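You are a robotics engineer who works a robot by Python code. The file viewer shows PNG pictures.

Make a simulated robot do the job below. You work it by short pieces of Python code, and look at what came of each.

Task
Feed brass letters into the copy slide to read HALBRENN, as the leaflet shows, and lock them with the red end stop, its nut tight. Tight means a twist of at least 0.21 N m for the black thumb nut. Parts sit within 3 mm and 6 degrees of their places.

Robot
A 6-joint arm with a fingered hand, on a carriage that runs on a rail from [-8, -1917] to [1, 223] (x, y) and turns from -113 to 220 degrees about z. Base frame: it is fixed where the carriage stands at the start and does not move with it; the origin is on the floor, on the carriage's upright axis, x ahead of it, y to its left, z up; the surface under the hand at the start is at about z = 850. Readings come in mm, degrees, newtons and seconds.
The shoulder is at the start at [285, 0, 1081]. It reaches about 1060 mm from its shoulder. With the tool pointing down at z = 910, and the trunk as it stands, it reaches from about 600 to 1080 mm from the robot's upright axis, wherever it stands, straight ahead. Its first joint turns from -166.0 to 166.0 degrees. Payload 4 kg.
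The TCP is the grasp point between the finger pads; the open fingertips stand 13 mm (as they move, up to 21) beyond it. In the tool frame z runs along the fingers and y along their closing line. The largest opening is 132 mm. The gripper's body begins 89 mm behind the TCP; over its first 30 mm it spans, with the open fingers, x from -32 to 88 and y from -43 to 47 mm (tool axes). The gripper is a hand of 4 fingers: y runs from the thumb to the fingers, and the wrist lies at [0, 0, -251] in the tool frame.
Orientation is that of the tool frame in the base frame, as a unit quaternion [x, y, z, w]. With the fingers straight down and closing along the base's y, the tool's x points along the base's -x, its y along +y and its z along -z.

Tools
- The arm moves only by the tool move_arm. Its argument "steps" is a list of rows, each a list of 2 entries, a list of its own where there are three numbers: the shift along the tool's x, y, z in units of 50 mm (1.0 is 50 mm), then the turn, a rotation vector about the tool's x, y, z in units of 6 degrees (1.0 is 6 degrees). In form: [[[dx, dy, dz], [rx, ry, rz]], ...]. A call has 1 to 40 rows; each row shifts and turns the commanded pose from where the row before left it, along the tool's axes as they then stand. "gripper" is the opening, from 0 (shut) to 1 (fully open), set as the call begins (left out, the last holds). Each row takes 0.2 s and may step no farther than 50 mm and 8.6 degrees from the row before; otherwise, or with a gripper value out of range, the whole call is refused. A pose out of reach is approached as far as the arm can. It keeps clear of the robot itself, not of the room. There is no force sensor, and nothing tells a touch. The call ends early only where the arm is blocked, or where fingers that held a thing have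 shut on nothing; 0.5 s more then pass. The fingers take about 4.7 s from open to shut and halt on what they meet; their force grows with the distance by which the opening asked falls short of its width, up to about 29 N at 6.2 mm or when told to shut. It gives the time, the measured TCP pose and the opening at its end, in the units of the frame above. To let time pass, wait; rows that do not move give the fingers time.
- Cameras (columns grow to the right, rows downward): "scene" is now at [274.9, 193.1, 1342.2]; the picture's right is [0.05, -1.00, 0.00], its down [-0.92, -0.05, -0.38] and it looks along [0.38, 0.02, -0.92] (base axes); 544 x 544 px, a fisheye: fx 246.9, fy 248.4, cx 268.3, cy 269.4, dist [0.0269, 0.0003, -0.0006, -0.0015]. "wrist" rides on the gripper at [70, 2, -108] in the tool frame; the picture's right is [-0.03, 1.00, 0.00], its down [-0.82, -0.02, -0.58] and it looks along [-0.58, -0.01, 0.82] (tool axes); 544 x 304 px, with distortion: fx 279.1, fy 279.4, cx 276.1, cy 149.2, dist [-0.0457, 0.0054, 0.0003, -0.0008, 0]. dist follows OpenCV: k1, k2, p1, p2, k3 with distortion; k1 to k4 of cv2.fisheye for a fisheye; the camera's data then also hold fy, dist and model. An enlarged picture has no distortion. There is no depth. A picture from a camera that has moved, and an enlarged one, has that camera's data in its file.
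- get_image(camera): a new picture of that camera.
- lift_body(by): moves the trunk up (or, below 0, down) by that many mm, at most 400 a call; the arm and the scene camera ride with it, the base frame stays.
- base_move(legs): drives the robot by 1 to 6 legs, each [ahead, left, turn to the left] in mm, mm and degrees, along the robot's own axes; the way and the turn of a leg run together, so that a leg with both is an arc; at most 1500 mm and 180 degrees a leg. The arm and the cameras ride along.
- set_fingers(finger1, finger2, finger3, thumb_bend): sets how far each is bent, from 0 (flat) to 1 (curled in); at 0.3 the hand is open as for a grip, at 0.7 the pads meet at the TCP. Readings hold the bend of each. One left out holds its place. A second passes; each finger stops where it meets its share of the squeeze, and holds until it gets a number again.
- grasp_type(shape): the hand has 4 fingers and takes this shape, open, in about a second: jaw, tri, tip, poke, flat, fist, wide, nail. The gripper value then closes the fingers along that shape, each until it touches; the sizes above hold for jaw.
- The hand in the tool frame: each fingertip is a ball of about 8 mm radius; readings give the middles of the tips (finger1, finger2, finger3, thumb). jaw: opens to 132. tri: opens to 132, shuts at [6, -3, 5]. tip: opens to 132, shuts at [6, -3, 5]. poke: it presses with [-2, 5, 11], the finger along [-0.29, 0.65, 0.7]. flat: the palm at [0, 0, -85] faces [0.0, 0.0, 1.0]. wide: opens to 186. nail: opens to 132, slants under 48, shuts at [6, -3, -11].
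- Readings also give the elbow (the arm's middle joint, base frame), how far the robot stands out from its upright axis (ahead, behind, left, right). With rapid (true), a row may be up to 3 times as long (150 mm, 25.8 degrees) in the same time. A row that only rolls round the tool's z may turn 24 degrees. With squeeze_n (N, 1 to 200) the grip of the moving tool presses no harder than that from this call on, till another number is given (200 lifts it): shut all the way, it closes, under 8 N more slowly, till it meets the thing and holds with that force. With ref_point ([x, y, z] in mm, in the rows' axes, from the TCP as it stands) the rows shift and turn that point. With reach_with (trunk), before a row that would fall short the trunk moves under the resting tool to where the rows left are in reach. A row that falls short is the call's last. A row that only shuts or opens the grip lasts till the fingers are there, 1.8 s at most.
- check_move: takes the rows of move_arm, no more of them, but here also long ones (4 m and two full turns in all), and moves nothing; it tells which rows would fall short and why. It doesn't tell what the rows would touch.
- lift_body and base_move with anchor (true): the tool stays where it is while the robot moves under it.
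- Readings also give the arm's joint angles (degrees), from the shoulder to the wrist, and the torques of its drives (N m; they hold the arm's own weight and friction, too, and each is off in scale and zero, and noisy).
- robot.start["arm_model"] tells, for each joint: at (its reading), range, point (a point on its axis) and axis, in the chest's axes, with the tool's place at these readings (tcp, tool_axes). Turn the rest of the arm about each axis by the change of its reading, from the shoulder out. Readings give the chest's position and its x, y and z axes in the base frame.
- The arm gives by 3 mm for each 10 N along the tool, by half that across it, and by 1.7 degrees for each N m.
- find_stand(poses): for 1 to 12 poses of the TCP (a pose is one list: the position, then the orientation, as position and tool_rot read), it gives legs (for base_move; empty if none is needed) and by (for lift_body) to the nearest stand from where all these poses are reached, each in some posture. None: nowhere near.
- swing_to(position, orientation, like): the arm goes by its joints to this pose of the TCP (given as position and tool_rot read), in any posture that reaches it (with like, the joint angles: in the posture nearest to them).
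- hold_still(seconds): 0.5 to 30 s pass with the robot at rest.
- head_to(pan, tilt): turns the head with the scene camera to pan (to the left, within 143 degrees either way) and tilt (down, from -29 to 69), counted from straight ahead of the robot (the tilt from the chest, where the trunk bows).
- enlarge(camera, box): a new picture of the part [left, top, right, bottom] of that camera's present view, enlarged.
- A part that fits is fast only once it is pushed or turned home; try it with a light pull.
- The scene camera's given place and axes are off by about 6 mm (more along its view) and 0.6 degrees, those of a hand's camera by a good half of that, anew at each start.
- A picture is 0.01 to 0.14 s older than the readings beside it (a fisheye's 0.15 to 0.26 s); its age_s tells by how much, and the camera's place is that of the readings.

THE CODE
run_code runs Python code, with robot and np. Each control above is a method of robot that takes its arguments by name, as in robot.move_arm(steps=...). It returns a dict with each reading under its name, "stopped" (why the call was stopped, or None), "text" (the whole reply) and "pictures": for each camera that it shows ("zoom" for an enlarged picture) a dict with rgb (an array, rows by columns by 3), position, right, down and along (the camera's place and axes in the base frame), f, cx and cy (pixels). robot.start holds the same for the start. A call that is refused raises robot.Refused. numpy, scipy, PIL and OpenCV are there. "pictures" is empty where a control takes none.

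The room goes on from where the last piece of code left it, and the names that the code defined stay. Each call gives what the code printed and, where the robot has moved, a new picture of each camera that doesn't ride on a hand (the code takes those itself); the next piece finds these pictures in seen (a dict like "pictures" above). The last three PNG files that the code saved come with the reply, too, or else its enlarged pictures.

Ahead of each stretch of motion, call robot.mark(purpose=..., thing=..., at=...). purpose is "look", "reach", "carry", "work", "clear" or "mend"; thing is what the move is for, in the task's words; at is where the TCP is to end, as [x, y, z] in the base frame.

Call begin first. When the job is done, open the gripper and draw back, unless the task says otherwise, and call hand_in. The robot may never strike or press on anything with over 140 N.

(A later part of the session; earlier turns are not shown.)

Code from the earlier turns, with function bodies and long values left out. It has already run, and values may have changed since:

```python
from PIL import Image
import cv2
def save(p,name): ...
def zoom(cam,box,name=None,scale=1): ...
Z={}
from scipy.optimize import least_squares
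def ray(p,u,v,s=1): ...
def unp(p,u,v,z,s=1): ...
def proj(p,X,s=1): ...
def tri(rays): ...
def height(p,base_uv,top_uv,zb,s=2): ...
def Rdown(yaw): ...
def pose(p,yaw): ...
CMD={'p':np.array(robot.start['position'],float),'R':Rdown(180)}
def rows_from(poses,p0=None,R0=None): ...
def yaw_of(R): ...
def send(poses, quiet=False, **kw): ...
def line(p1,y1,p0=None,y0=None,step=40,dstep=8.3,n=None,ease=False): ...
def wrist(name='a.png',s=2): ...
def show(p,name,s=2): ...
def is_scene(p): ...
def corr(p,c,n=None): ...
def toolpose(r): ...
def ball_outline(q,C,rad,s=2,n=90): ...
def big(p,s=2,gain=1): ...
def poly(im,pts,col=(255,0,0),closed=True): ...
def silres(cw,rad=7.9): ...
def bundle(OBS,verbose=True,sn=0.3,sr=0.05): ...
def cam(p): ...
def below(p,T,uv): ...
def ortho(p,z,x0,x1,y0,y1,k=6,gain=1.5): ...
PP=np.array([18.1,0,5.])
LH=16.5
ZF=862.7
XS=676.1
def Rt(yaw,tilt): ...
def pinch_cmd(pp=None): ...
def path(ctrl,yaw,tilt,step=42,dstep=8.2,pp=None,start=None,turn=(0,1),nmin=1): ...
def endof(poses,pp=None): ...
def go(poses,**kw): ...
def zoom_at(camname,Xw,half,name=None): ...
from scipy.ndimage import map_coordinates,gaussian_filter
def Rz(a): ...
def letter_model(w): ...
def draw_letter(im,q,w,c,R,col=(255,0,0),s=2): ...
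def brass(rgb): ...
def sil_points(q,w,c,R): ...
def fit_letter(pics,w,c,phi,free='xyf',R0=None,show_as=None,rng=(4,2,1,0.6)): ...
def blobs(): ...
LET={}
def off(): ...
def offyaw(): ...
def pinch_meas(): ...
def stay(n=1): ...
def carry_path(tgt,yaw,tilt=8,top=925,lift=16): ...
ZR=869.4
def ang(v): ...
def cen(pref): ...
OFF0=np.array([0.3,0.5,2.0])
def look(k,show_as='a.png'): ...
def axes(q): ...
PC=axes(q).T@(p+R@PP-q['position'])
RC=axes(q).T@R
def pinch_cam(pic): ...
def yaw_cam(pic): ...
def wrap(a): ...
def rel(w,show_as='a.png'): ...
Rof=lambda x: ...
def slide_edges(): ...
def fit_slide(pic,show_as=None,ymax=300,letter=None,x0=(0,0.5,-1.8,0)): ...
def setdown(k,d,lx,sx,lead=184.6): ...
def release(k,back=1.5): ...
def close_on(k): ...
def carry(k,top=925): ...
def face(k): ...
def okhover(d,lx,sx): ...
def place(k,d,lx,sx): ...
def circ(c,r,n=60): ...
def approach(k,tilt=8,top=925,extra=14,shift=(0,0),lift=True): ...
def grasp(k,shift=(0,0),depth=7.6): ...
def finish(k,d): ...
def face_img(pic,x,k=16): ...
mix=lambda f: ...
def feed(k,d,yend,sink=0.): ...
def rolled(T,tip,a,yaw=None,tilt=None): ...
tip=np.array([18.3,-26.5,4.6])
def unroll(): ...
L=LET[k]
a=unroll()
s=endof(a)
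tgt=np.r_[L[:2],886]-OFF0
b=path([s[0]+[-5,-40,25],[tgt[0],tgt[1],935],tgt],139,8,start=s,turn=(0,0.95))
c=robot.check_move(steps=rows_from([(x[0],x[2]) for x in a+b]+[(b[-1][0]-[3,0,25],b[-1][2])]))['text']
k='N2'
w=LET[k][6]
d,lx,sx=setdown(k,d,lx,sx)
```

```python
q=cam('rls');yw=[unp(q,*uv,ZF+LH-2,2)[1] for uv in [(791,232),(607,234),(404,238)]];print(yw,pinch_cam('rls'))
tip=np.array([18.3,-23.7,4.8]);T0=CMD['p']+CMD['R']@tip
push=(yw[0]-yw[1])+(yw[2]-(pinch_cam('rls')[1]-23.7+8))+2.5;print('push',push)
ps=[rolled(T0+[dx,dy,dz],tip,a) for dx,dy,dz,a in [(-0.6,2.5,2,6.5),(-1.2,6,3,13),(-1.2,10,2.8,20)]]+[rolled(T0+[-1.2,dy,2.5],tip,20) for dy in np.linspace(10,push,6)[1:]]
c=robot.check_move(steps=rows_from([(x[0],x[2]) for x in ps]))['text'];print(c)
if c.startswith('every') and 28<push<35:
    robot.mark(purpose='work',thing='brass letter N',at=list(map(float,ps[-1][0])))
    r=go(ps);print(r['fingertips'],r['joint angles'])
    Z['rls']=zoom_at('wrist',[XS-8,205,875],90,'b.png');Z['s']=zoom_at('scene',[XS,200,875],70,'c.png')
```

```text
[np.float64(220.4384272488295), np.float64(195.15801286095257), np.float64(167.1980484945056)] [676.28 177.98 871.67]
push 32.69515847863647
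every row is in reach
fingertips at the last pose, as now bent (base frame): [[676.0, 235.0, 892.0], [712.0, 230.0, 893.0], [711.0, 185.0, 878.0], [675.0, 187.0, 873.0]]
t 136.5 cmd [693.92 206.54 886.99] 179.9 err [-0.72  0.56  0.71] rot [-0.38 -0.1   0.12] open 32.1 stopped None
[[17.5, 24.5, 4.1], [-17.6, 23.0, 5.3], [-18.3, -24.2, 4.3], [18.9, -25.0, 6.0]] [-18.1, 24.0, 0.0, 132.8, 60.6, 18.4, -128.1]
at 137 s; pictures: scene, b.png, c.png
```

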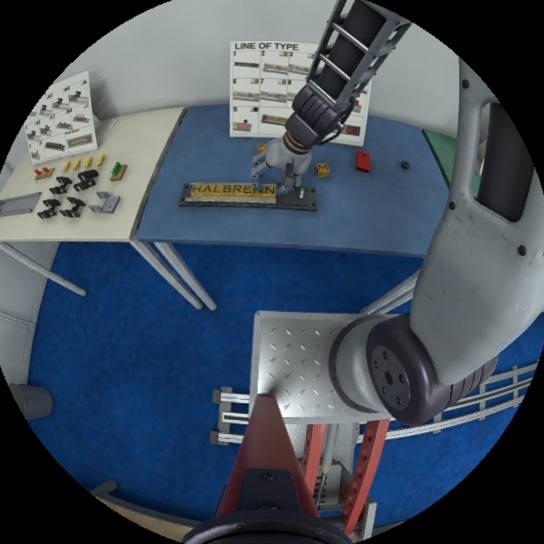

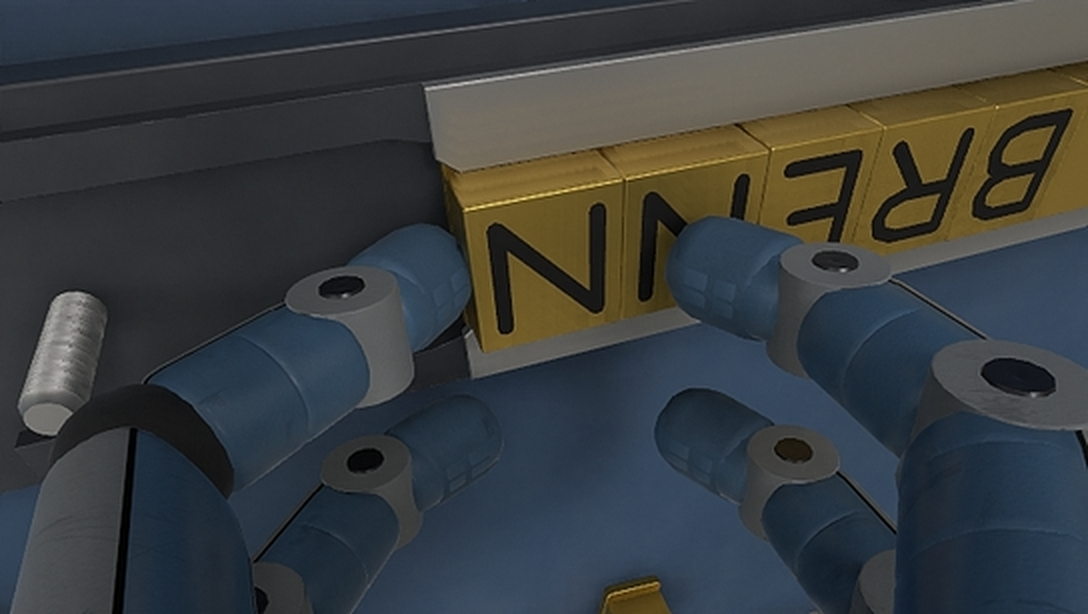

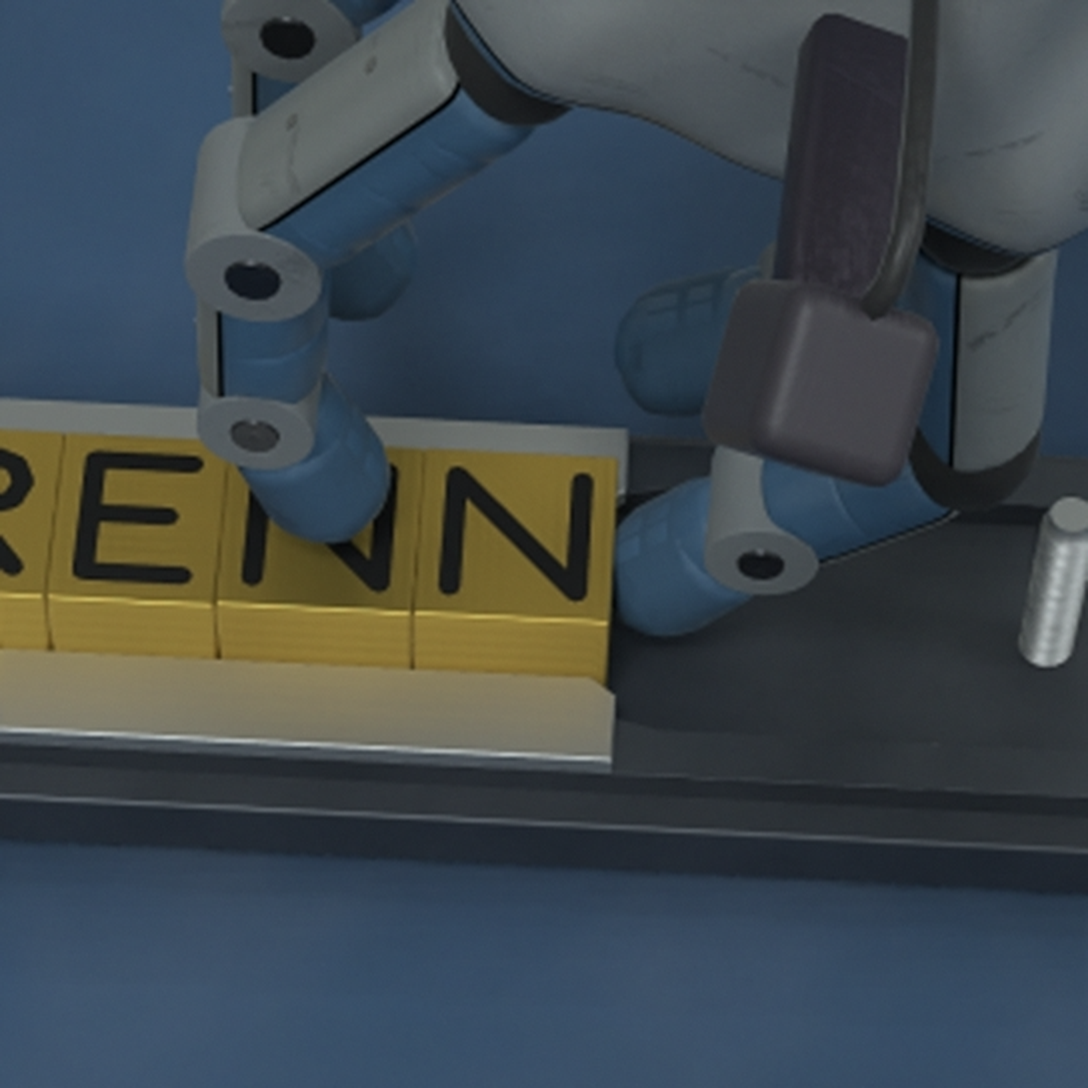

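```python
P0=np.array([0,0,5.])
q=cam('wRed0');RP=np.array([unp(q,*uv,866.3,2) for uv in [(354,522),(185,501),(179,260),(360,283)]]);Rc=RP.mean(0);Rphi=ang(RP[0]+RP[1]-RP[2]-RP[3]);Rh=unp(q,269,467,866.3,2)
print(Rc,Rphi,np.linalg.norm(RP-np.roll(RP,1,0),axis=1),Rz(-Rphi)@(Rh-Rc))
a=unroll();s=endof(a,P0);tgt=np.r_[Rc[:2],884]-OFF0
b=path([s[0]+[10,-30,20],[tgt[0],tgt[1],925],tgt],Rphi+180,0,start=s,pp=P0,turn=(0,0.95))
c=robot.check_move(steps=rows_from([(x[0],x[2]) for x in a+b]))['text'];print(c)
if c.startswith('every'):
    robot.mark(purpose='reach',thing='red end stop',at=list(map(float,b[-1][0]-[0,0,21])))
    r=go(a+b,gripper=54/132);print(r['fingertips'],r['joint angles'])
    Z['hovRed']=zoom_at('wrist',Rc,85,'a.png');Z['sLine']=zoom_at('scene',[XS,160,875],70,'b.png');Z['sAll']=zoom_at('scene',[XS,295,875],115,'c.png')
```

```text
[838.19 -64.03 866.3 ] -11.978470619491837 [76.45 39.63 76.09 39.28] [23.1  -0.18  0.  ]
every row is in reach
fingertips at the last pose, as now bent (base frame): [[824.0, -37.0, 884.0], [859.0, -45.0, 883.0], [850.0, -91.0, 884.0], [813.0, -85.0, 883.0]]
t 139.3 cmd [837.89 -64.53 887.  ] 168.0 err [-1.69  0.43  0.7 ] rot [ 0.25  0.2  -0.08] open 53.7 stopped None
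[[18.7, 34.6, 5.0], [-18.7, 35.2, 6.1], [-17.3, -35.0, 4.2], [19.3, -35.1, 4.8]] [6.6, 36.1, 0.0, 103.7, 0.1, 40.4, -84.6]
at 139 s; pictures: scene, a.png, b.png, c.png
```

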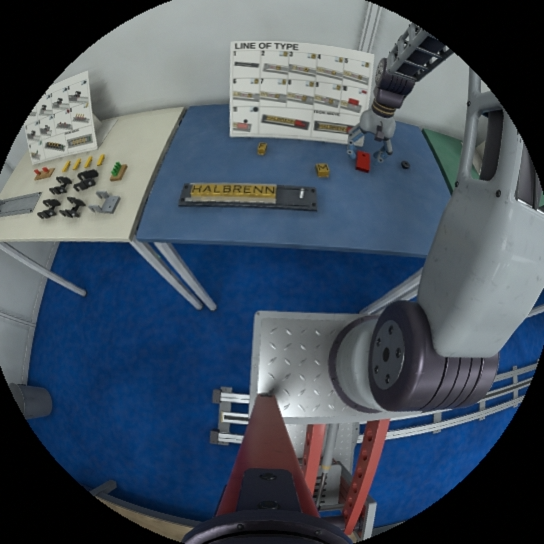

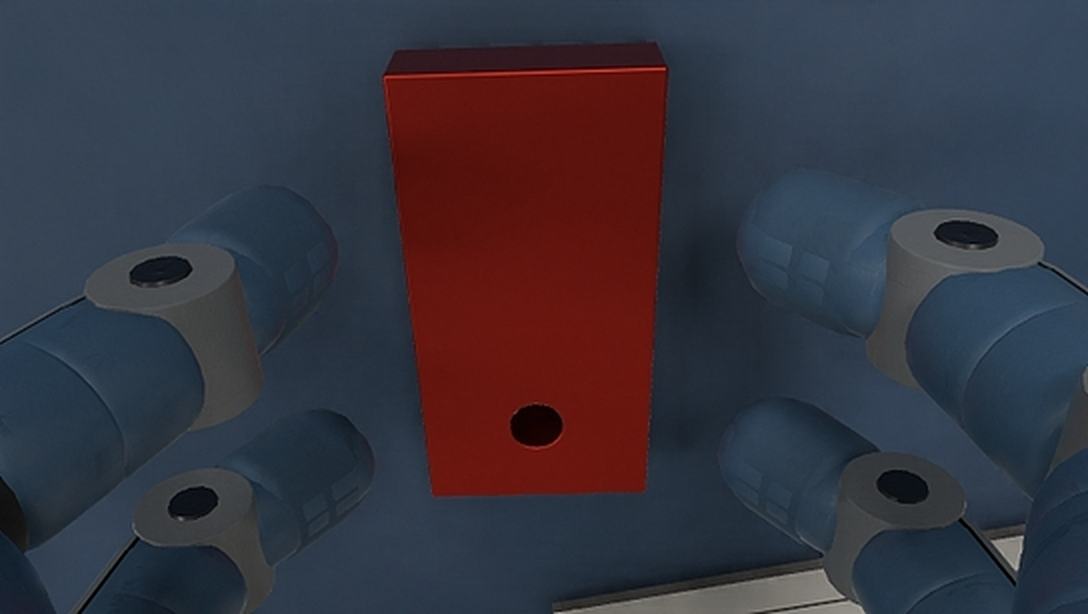

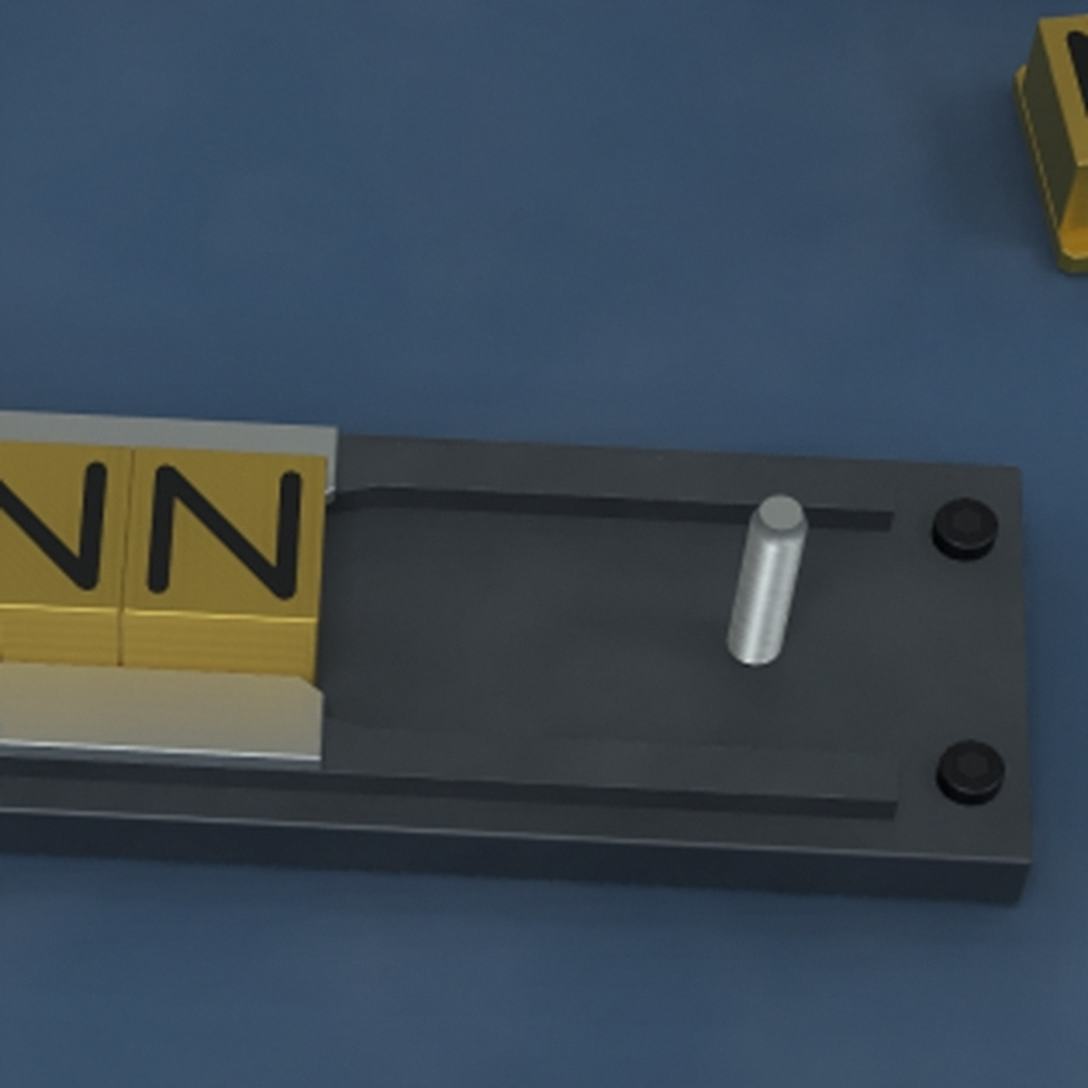

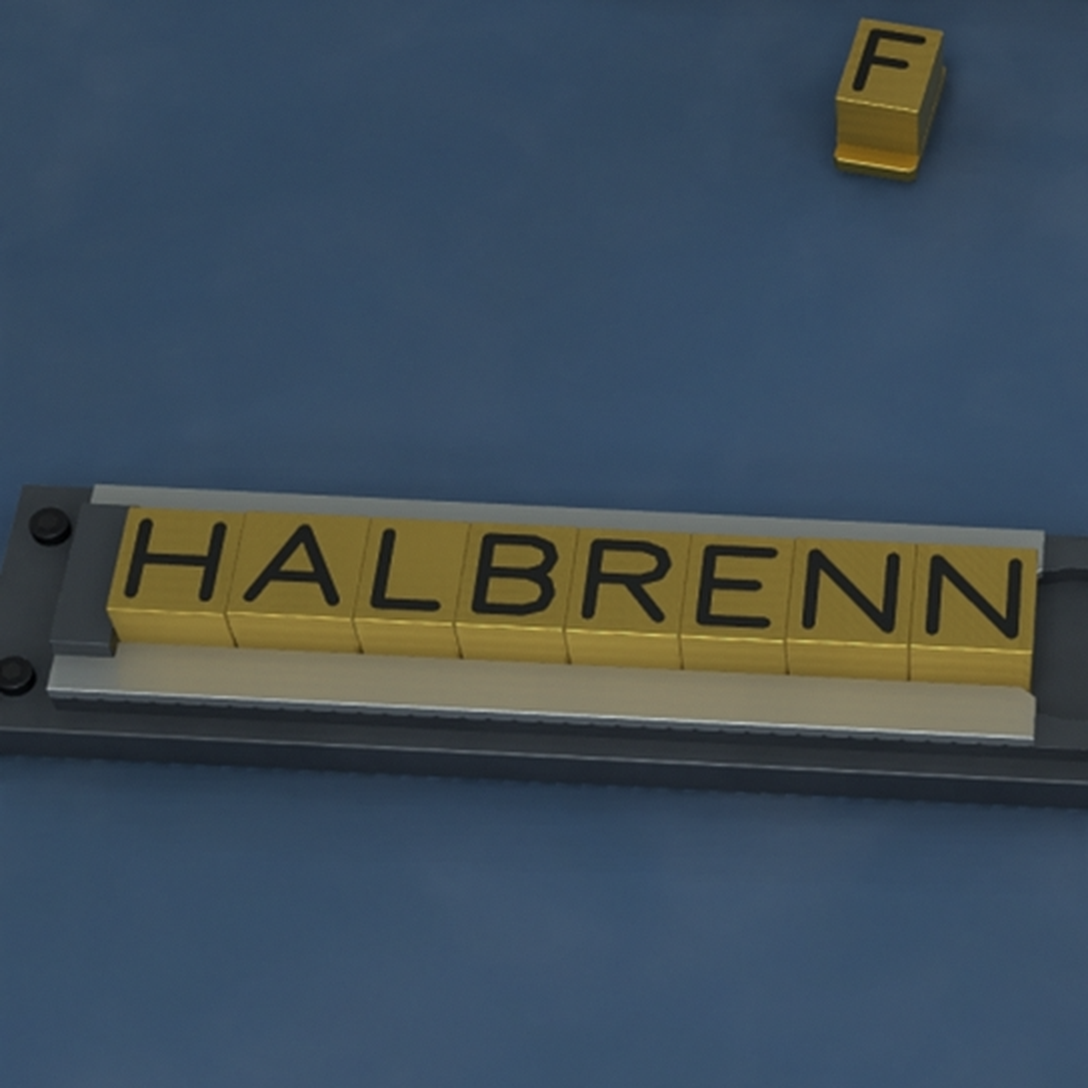

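```python
RDIM=np.array([76.2,39.5,13.5])
def redness(rgb):
    a=rgb.astype(float);return (a[...,0]-a[...,1])/(a[...,0]+a[...,1]+6)
UB=np.array([[a,b,c] for c in (0,-1) for a,b in ((.5,.5),(.5,-.5),(-.5,-.5),(-.5,.5))])
def fit_red(pics,x0,free='xyzf',show_as=None,rng=(4,2,1,0.6)):
    qs=[cam(p) for p in pics];names='xyzfabLWH';x=np.r_[x0[:6],RDIM].astype(float);ii=[names.index(k) for k in free]
    Fs=[gaussian_filter(q['rgb'][...,0].astype(float)-1.6*q['rgb'][...,1],0.7) for q in qs];Ms=[gaussian_filter(redness(q['rgb']),0.7) for q in qs]
    for rg in rng:
        D=[]
        for q,F,M in zip(qs,Fs,Ms):
            u=proj(q,x[:3]+(UB*x[6:])@Rof(x).T).astype(np.float32);h=cv2.convexHull(u,returnPoints=False).ravel()
            sc=q['f']/((x[:3]-q['position'])@q['along']);r=max(rg*sc,2.5);ts=np.arange(-r,r,0.2);E=[]
            for i,j in zip(h,np.roll(h,-1)):
                Ln=np.linalg.norm(u[i]-u[j]);n=np.array([u[j][1]-u[i][1],u[i][0]-u[j][0]])/Ln
                if n@(u[i]-u.mean(0))<0:n=-n
                for t in np.arange(3,Ln-2.5,3)/Ln:
                    P=UB[i]+(UB[j]-UB[i])*t;L=proj(q,x[:3]+Rof(x)@(P*x[6:]))+np.outer(ts,n)
                    if L.min()<3 or L[:,0].max()>F.shape[1]-4 or L[:,1].max()>F.shape[0]-4: continue
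                    s=lambda I,d:map_coordinates(I,(L+d*n).T[::-1],order=1)
                    g=(s(F,-0.7)-s(F,0.7))*(s(M,-2)>0.3)*(s(M,2)<0.3);k=g.argmax()
                    if g[k]>8:E.append((P,L[k],n))
            if E:D.append((q,*map(np.array,zip(*E))))
        def res(v):
            y=x.copy();y[ii]=v
            return np.concatenate([((proj(q,y[:3]+(P*y[6:])@Rof(y).T)-U)*N).sum(1) for q,P,U,N in D]+[(v-x[ii])*0.05])
        s=least_squares(res,x[ii],loss='cauchy',f_scale=max(0.4,rg*0.7));x[ii]=s.x
    if show_as:
        ims=[]
        for q in qs:
            im=big(q,2,1.6);u=proj(q,x[:3]+(UB*x[6:])@Rof(x).T,2);poly(im,u[:4],(0,255,0));poly(im,u[4:],(0,255,255));poly(im,proj(q,x[:3]+circ([23.1,0,0],4.7)@Rof(x).T,2),(255,255,0))
            v=int(np.clip(proj(q,x[:3],2)[1]-280,0,im.shape[0]-614));ims.append(im[v:v+614])
        Image.fromarray(np.vstack(ims)).save(show_as)
    return x,round(float(np.median(np.abs(s.fun))),2),len(s.fun)
def tool_cam(pic,pt):
    q=cam(pic);return q['position']+axes(q)@(PC+RC@(np.array(pt,float)-PP))
x0=np.r_[Rc,Rphi,0,0]
print(fit_red(['wRed0'],x0,'xyfLWH'));print(fit_red(['sRed'],x0,'xyfLWH'))
xr,e,n=fit_red(['hovRed'],x0,'xyzfLH',show_as='a.png');print(xr,e,n,tool_cam('hovRed',P0))
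print('hole',Rz(-xr[3])@(unp(cam('hovRed'),536.5,426,xr[2],2)-xr[:3]),np.linalg.norm(unp(cam('hovRed'),510,426,xr[2],2)-unp(cam('hovRed'),563,426,xr[2],2)))
```

```text
(array([838.08, -65.45, 866.3 , -12.13,   0.  ,   0.  ,  76.98,  37.02,
        13.4 ]), 0.1, 144)
(array([837.66, -65.07, 866.3 , -11.95,   0.  ,   0.  ,  76.84,  36.42,
        13.49]), 0.1, 200)
[838.94 -65.86 865.27 -12.06   0.     0.    76.18  39.5    3.25] 0.1 195 [836.95 -63.64 881.27]
hole [22.44  0.1   0.  ] 9.317875764504121
at 139 s; pictures: a.png
```

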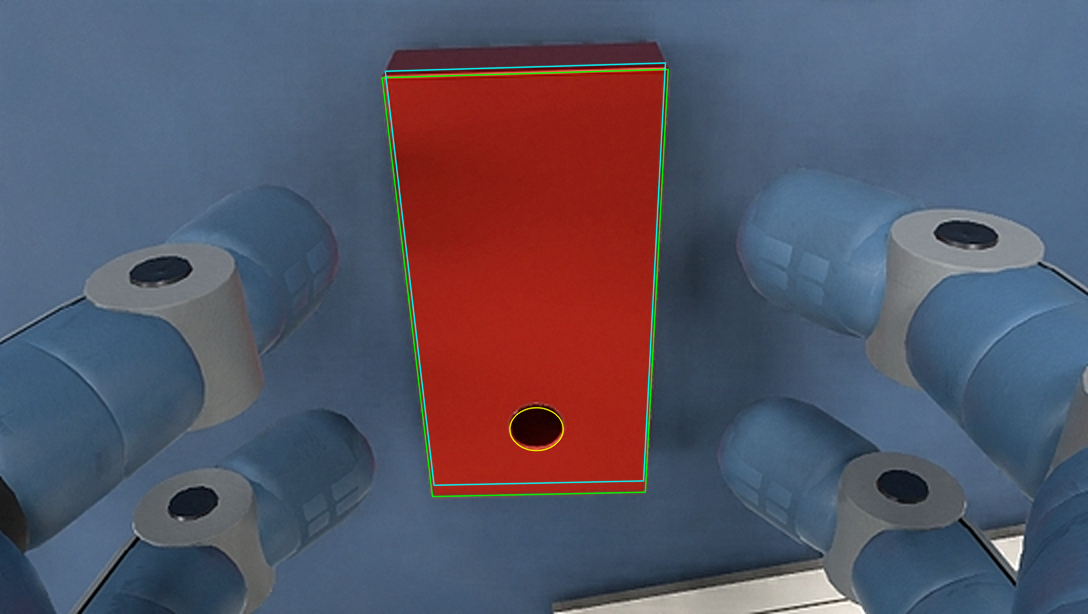

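```python
HOLE=22.6
def fit_red(pics,x0,free='xyzf',show_as=None,rng=(3,2,1,0.6)):
    qs=[cam(p) for p in pics];names='xyzfabLWH';x=np.r_[x0[:6],RDIM].astype(float);ii=[names.index(k) for k in free]
    Fs=[gaussian_filter(q['rgb'][...,0].astype(float)-1.3*q['rgb'][...,1],0.7) for q in qs];Ms=[gaussian_filter(redness(q['rgb']),0.7) for q in qs]
    for rg in rng:
        D=[]
        for q,F,M in zip(qs,Fs,Ms):
            u=proj(q,x[:3]+(UB[:4]*x[6:])@Rof(x).T);h=np.arange(4)
            sc=q['f']/((x[:3]-q['position'])@q['along']);r=max(rg*sc,2.5);ts=np.arange(-r,r,0.2);E=[]
            for i,j in zip(h,np.roll(h,-1)):
                Ln=np.linalg.norm(u[i]-u[j]);n=np.array([u[j][1]-u[i][1],u[i][0]-u[j][0]])/Ln
                if n@(u[i]-u.mean(0))<0:n=-n
                for t in np.arange(3,Ln-2.5,3)/Ln:
                    P=UB[i]+(UB[j]-UB[i])*t;L=proj(q,x[:3]+Rof(x)@(P*x[6:]))+np.outer(ts,n)
                    if L.min()<3 or L[:,0].max()>F.shape[1]-4 or L[:,1].max()>F.shape[0]-4: continue
                    s=lambda I,d:map_coordinates(I,(L+d*n).T[::-1],order=1)
                    g=(s(F,-0.7)-s(F,0.7))*(s(M,-2)>0.3);k=g.argmax()
                    if g[k]>10:E.append((P,L[k],n))
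            if E:D.append((q,*map(np.array,zip(*E))))
        def res(v):
            y=x.copy();y[ii]=v
            return np.concatenate([((proj(q,y[:3]+(P*y[6:])@Rof(y).T)-U)*N).sum(1) for q,P,U,N in D]+[(v-x[ii])*0.05])
        s=least_squares(res,x[ii],loss='cauchy',f_scale=max(0.3,rg*0.5));x[ii]=s.x
    if show_as:
        ims=[]
        for q in qs:
            im=big(q,2,1.6);u=proj(q,x[:3]+(UB*x[6:])@Rof(x).T,2);poly(im,u[:4],(0,255,0));poly(im,u[4:],(0,255,255));poly(im,proj(q,x[:3]+circ([HOLE,0,0],4.65)@Rof(x).T,2),(255,255,0))
            v=int(np.clip(proj(q,x[:3],2)[1]-280,0,im.shape[0]-614));ims.append(im[v:v+614])
        Image.fromarray(np.vstack(ims)).save(show_as)
    return x,round(float(np.median(np.abs(s.fun))),2),len(s.fun)
print(fit_red(['wRed0'],x0,'xyfLW'));print(fit_red(['sRed'],x0,'xyfLW'))
xr,e,n=fit_red(['hovRed'],xr,'xyzfL');print(xr,e,n);RDIM[0]=xr[6]
d=xr[:3]-[0,0,3.9]-tool_cam('hovRed',P0);dy=wrap(xr[3]+180-yaw_cam('hovRed'));print(d,dy)
p0=pinch_cmd(P0);r=go(path([p0+[d[0],d[1],d[2]*0.3],p0+d],CMD['yaw']+dy,0,step=11,pp=P0))
pic=zoom_at('wrist',Rc,85);pc=tool_cam(pic,P0);y,e,n=fit_red([pic],np.r_[pc+[0,0,4],xr[3:6]],show_as='a.png');print(y[:3]-pc,e,n)
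if np.abs(y[:2]-pc[:2]).max()<2.5 and 2.5<y[2]-pc[2]<5.5:
    r=go(stay(),gripper=0,squeeze_n=20);print(r['fingertips'])
    pic=zoom_at('wrist',Rc,85);pc=tool_cam(pic,P0);y,e,n=fit_red([pic],np.r_[pc+[0,0,4],xr[3:6]],'xyzfab',show_as='a.png');print(y[:3]-pc,y[3:6],wrap(y[3]+180-yaw_cam(pic)),e,n)
```

```text
(array([838.21, -64.1 , 866.3 , -12.07,   0.  ,   0.  ,  77.3 ,  39.72,
        13.5 ]), 0.1, 140)
(array([837.75, -63.45, 866.3 , -11.95,   0.  ,   0.  ,  77.35,  39.64,
        13.5 ]), 0.1, 200)
[838.69 -65.79 865.26 -12.06   0.     0.    76.76  39.5   13.5 ] 0.1 225
[  1.74  -2.16 -19.92] -0.0021208955780025462
t 140.1 cmd [839.63 -66.68 867.08] 168.0 err [-0.53  1.08  1.62] rot [ 0.01  0.11 -0.08] open 53.7 stopped None
[-1.   -0.17  2.72] 0.1 220
t 141.6 cmd [839.63 -66.68 867.08] 168.0 err [-1.63  0.78  0.22] rot [ 0.01  0.11 -0.08] open 35.9 stopped None
[[18.1, 26.0, 4.8], [-17.7, 25.8, 4.6], [-17.4, -25.1, 5.0], [19.0, -24.6, 5.3]]
[-0.75 -0.21  3.83] [-12.47  -0.04  -0.14] -0.3880558032034003 0.1 190
at 142 s; pictures: scene, a.png
```

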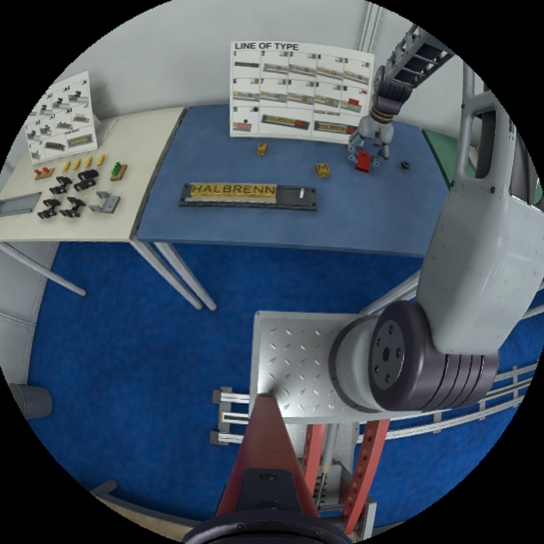

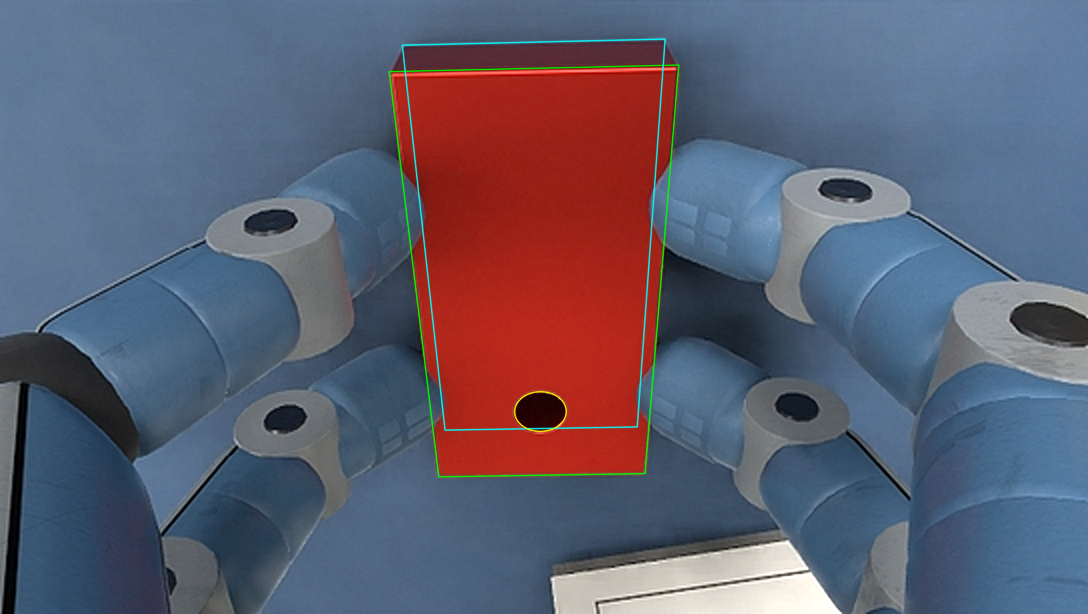

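```python
p0=pinch_cmd(P0);a=path([p0+[0,0,16]],CMD['yaw'],0,step=8,pp=P0);s=endof(a,P0)
tgt=np.array([676.6,148.0,903.5])
b=path([[p0[0],p0[1],925],[tgt[0],tgt[1],940],tgt+[0,0,6]],90.4,0,start=s,pp=P0,step=34,turn=(0.05,0.9));b+=path([tgt],90.4,0,start=endof(b,P0),pp=P0)
robot.mark(purpose='carry',thing='red end stop',at=[676.6,148,880])
r=go(a+b);print(r['fingertips'])
Z['wS']=zoom('wrist',[96,0,456,201]);pc=tool_cam('wS',P0)
y,e,n=fit_red(['wS'],np.r_[pc+[0,0.7,3.8],-90,0,0],'xyzfab',show_as='a.png');print(y,y[:3]-pc,e,n)
Z['sS']=zoom_at('scene',[XS,150,890],65);ys,e,n=fit_red(['sS'],y+[0,0,1.5,0,0,0,0,0,0],'yzf',show_as='b.png');print(ys,e,n);show(Z['sS'],'c.png')
```

```text
t 144.9 cmd [676.6 148.  908.5] 90.4 err [-1.2  0.7  1.8] rot [ 0.24 -0.08  0.09] open 35.8 stopped None
[[18.1, 26.0, 4.8], [-17.7, 25.8, 4.6], [-17.4, -25.1, 5.0], [19.0, -24.6, 5.3]]
[676.27 148.05 906.12 -89.92   0.02  -0.14  76.76  39.5   13.5 ] [-0.39  0.49  3.6 ] 0.1 194
[676.27 149.5  906.78 -89.8    0.02  -0.14  76.76  39.5   13.5 ] 0.22 121
at 145 s; pictures: scene, a.png, b.png, c.png
```

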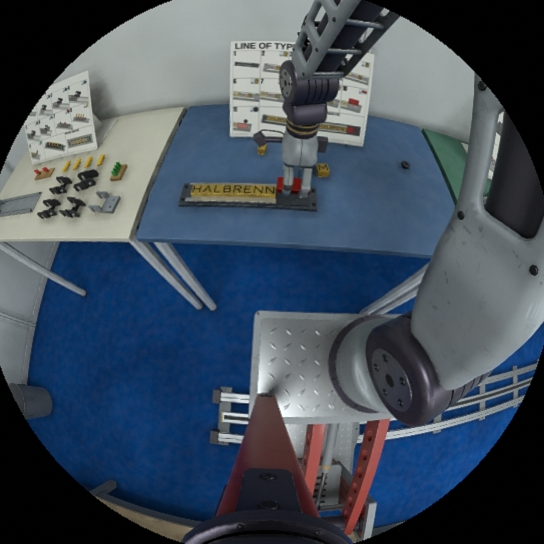

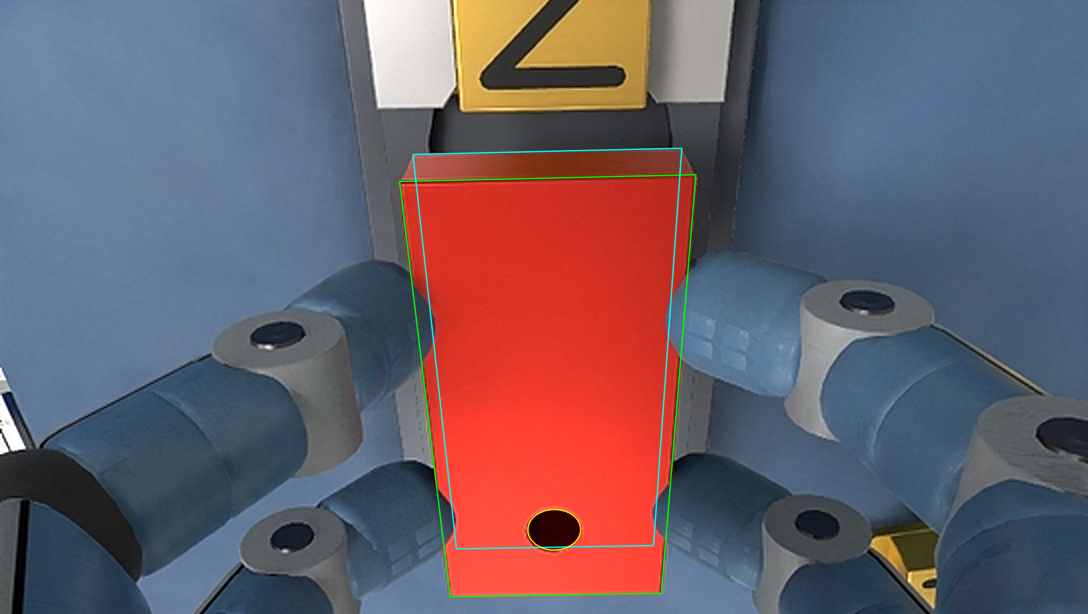

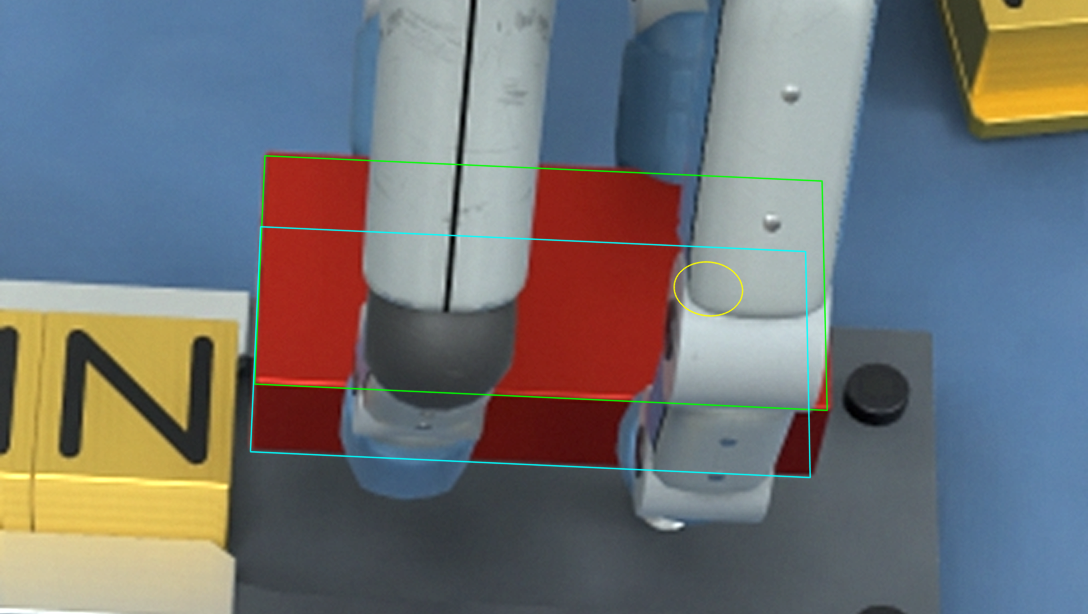

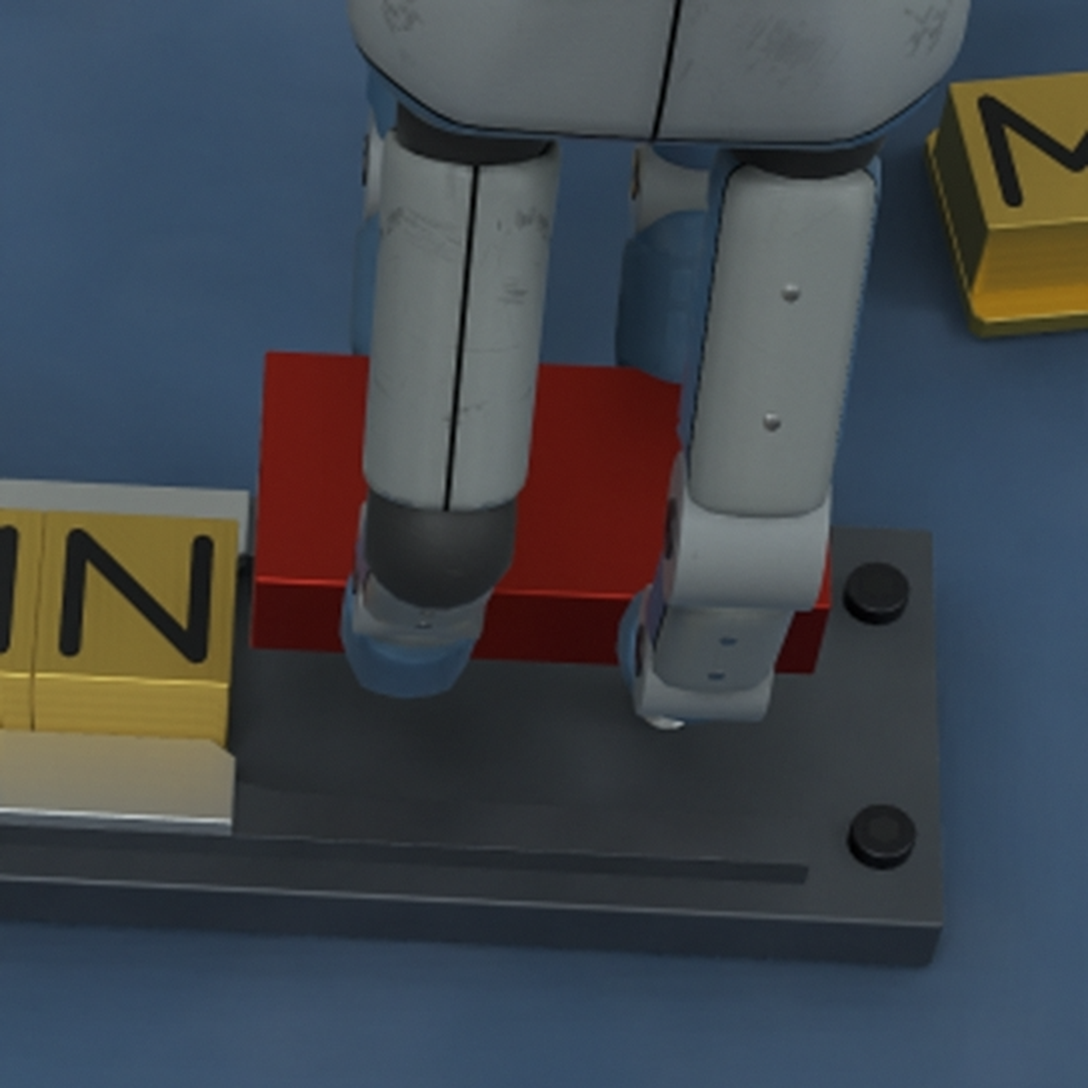

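```python
def subedge(q,uv,n,s=2,r=4,ch=0):
    G=gaussian_filter(q['rgb'][...,ch].astype(float),0.6);c=(np.array(uv,float)+0.5)/s-0.5;n=np.array(n,float);ts=np.arange(-r,r,0.05);L=c+np.outer(ts,n)
    f=lambda d:map_coordinates(G,(L+d*n).T[::-1],order=3)
    k=np.abs(f(-0.5)-f(0.5)).argmax();return L[k]
q=cam('wS')
Ln=[subedge(q,(362+15*v/108,v),(1,0)) for v in range(10,100,6)];Lf=[subedge(q,(731-7*v/101,v),(1,0)) for v in range(10,95,6)];Le=[subedge(q,(u,108-(u-377)*7/347),(0,1)) for u in [386,400,415,430,670,685,700,715]]
def rs(x):
    f=lambda L:(np.array([unp(q,*uv,ZR+x[2]) for uv in L])-[XS+x[0],189+x[1],0])@Rz(x[3])
    return np.r_[f(Ln)[:,0]+29.9,f(Lf)[:,0]-29.9,f(Le)[:,1]]
s=least_squares(rs,np.zeros(4));sx=s.x;print('slide',sx,np.abs(s.fun).max())
hole=y[:3]+Rof(y)@[HOLE,0,-13.5];nose=y[:3]+Rof(y)@[-RDIM[0]/2,0,-13.5]
print('wrist: hole-stud',hole-sx[:3]-[XS,126.7,889.5],'nose',nose-sx[:3]-[XS,189,0])
q=cam('sS');print('scene rail end',[unp(q,*subedge(q,uv,(1,0)),ZR) for uv in [(232,800),(234,770),(248,510)]],unp(q,*subedge(q,(150,822),(0,1),r=2),ZR-0.4))
print('scene stop nose',[unp(q,*subedge(q,uv,(1,0)),907.5) for uv in [(264,400),(262,450)]],'tail',unp(q,*subedge(q,(828,590),(1,0)),907.5))
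q=cam('sLine');print('stud',unp(q,780.5,513,889.5,2),unp(q,755,643,ZF,2),unp(q,*subedge(q,(322,735),(1,0)),ZR))
```

```text
slide [ 0.89 -1.55 -3.09 -0.15] 0.09611815672552737
wrist: hole-stud [-0.65  0.3   6.2 ] nose [ -0.74  -1.02 895.72]
scene rail end [array([649.88, 189.11, 869.4 ]), array([655.13, 189.  , 869.4 ]), array([702.18, 188.93, 869.4 ])] [646.2  200.59 869.  ]
scene stop nose [array([687.14, 188.34, 907.5 ]), array([678.41, 188.02, 907.5 ])] tail [659.17 110.7  907.5 ]
stud [676.07 126.95 889.5 ] [675.55 126.88 862.7 ] [650.04 189.46 869.4 ]
at 145 s; pictures: none, as the robot has not moved
```

```python
def red_state():
    Z['wS']=zoom('wrist',[96,0,456,201]);pc=tool_cam('wS',P0)
    y,e,n=fit_red(['wS'],np.r_[pc+[-0.4,0.5,3.6],-90,0,0],'xyzfab',show_as='a.png');print('stop',y[:6],'in hand',y[:3]-pc,e,n)
    Z['sS']=zoom_at('scene',[XS,150,885],65,'c.png');return y,pc
p0=pinch_cmd(P0);a=path([p0+[1.0,-0.6,-2.5]],90.3,0,pp=P0);b=path([p0+[1.0,-0.6,-11]],90.3,0,pp=P0,step=3,start=endof(a,P0))
r=go(a+b);print(r['fingertips'],r['joint torques'])
y,pc=red_state()
```

```text
t 145.9 cmd [677.6 147.4 897.5] 90.3 err [-2.1  1.1  2.3] rot [0.16 0.   0.27] open 35.8 stopped None
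[[18.1, 26.0, 4.8], [-18.7, 24.0, 4.6], [-17.4, -25.1, 5.0], [19.0, -24.6, 5.3]] [0.25, -17.94, 1.06, -6.32, -0.16, -0.06, 0.07]
stop [677.34 147.91 895.96 -89.86  -0.15  -0.08] in hand [-0.4   0.5   3.63] 0.1 194
at 146 s; pictures: scene, a.png, c.png
```

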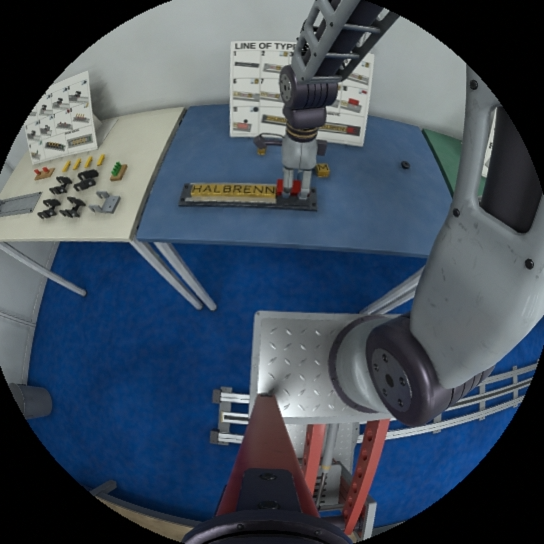

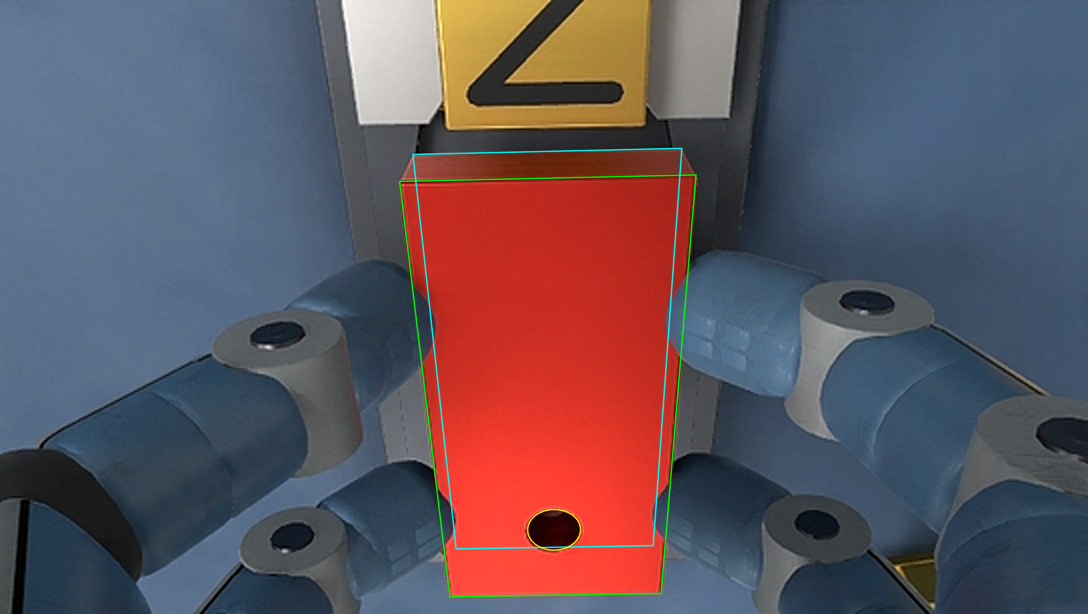

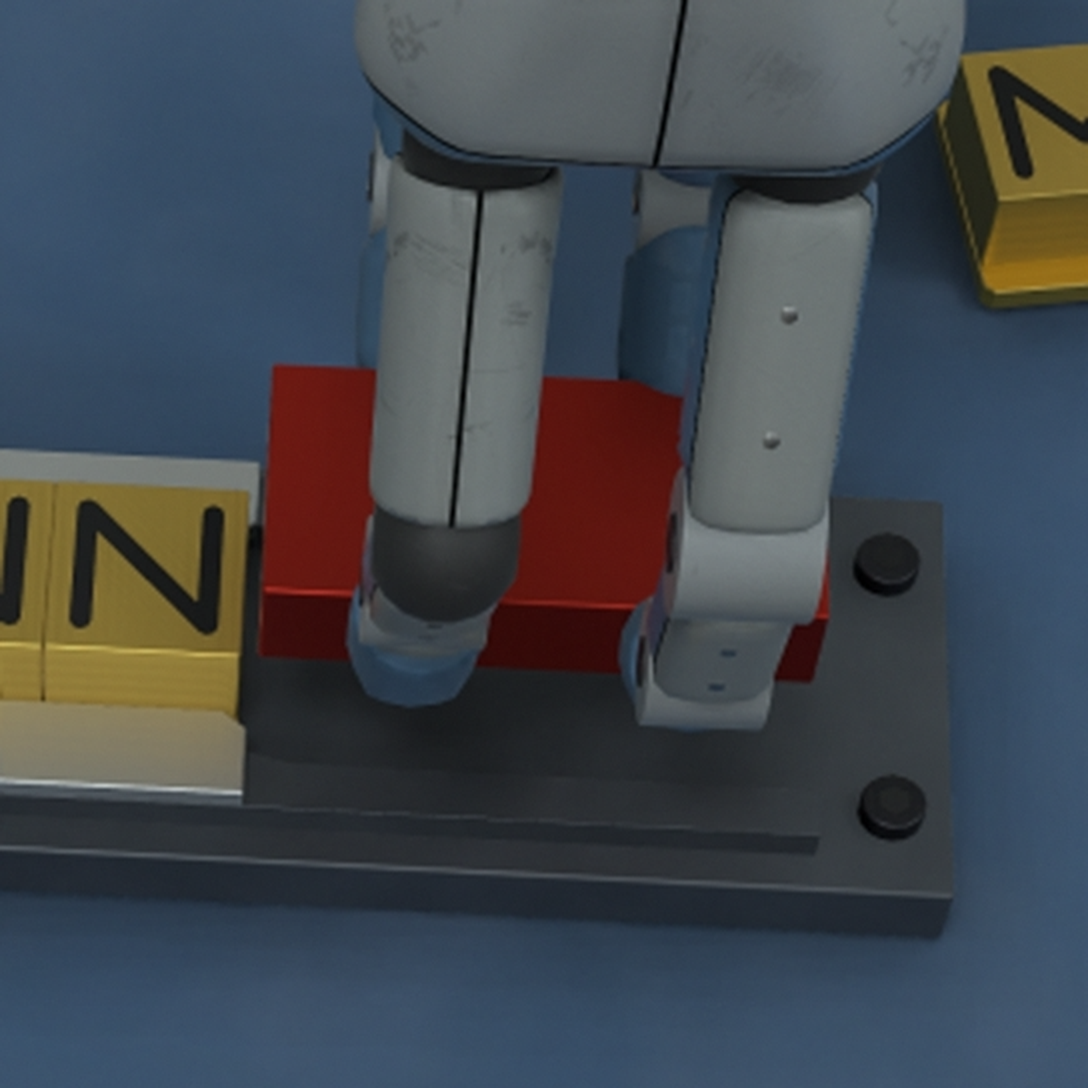

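```python
p0=pinch_cmd(P0);r=go(path([p0+[0,-0.2,-19.2]],90.3,0,pp=P0,step=4));print(r['fingertips'],r['joint torques'])
y,pc=red_state();print(fit_red(['sS'],np.r_[XS,149.3,878,-90,0,0],'yzf'))
```

```text
t 147.4 cmd [677.6 147.2 878.3] 90.3 err [-1.   0.7  3.2] rot [0.16 0.   0.27] open 35.8 stopped None
[[18.1, 26.0, 4.8], [-17.6, 24.6, 4.7], [-17.4, -25.1, 5.0], [19.0, -24.6, 5.3]] [0.34, -18.23, 1.21, -5.77, -0.18, 0.03, 0.11]
stop [677.38 147.75 877.63 -89.91   0.07  -0.13] in hand [-0.44  0.46  3.62] 0.11 197
(array([676.1 , 148.72, 879.45, -90.  ,   0.  ,   0.  ,  76.76,  39.5 ,
        13.5 ]), 0.27, 117)
at 147 s; pictures: scene, a.png, c.png
```

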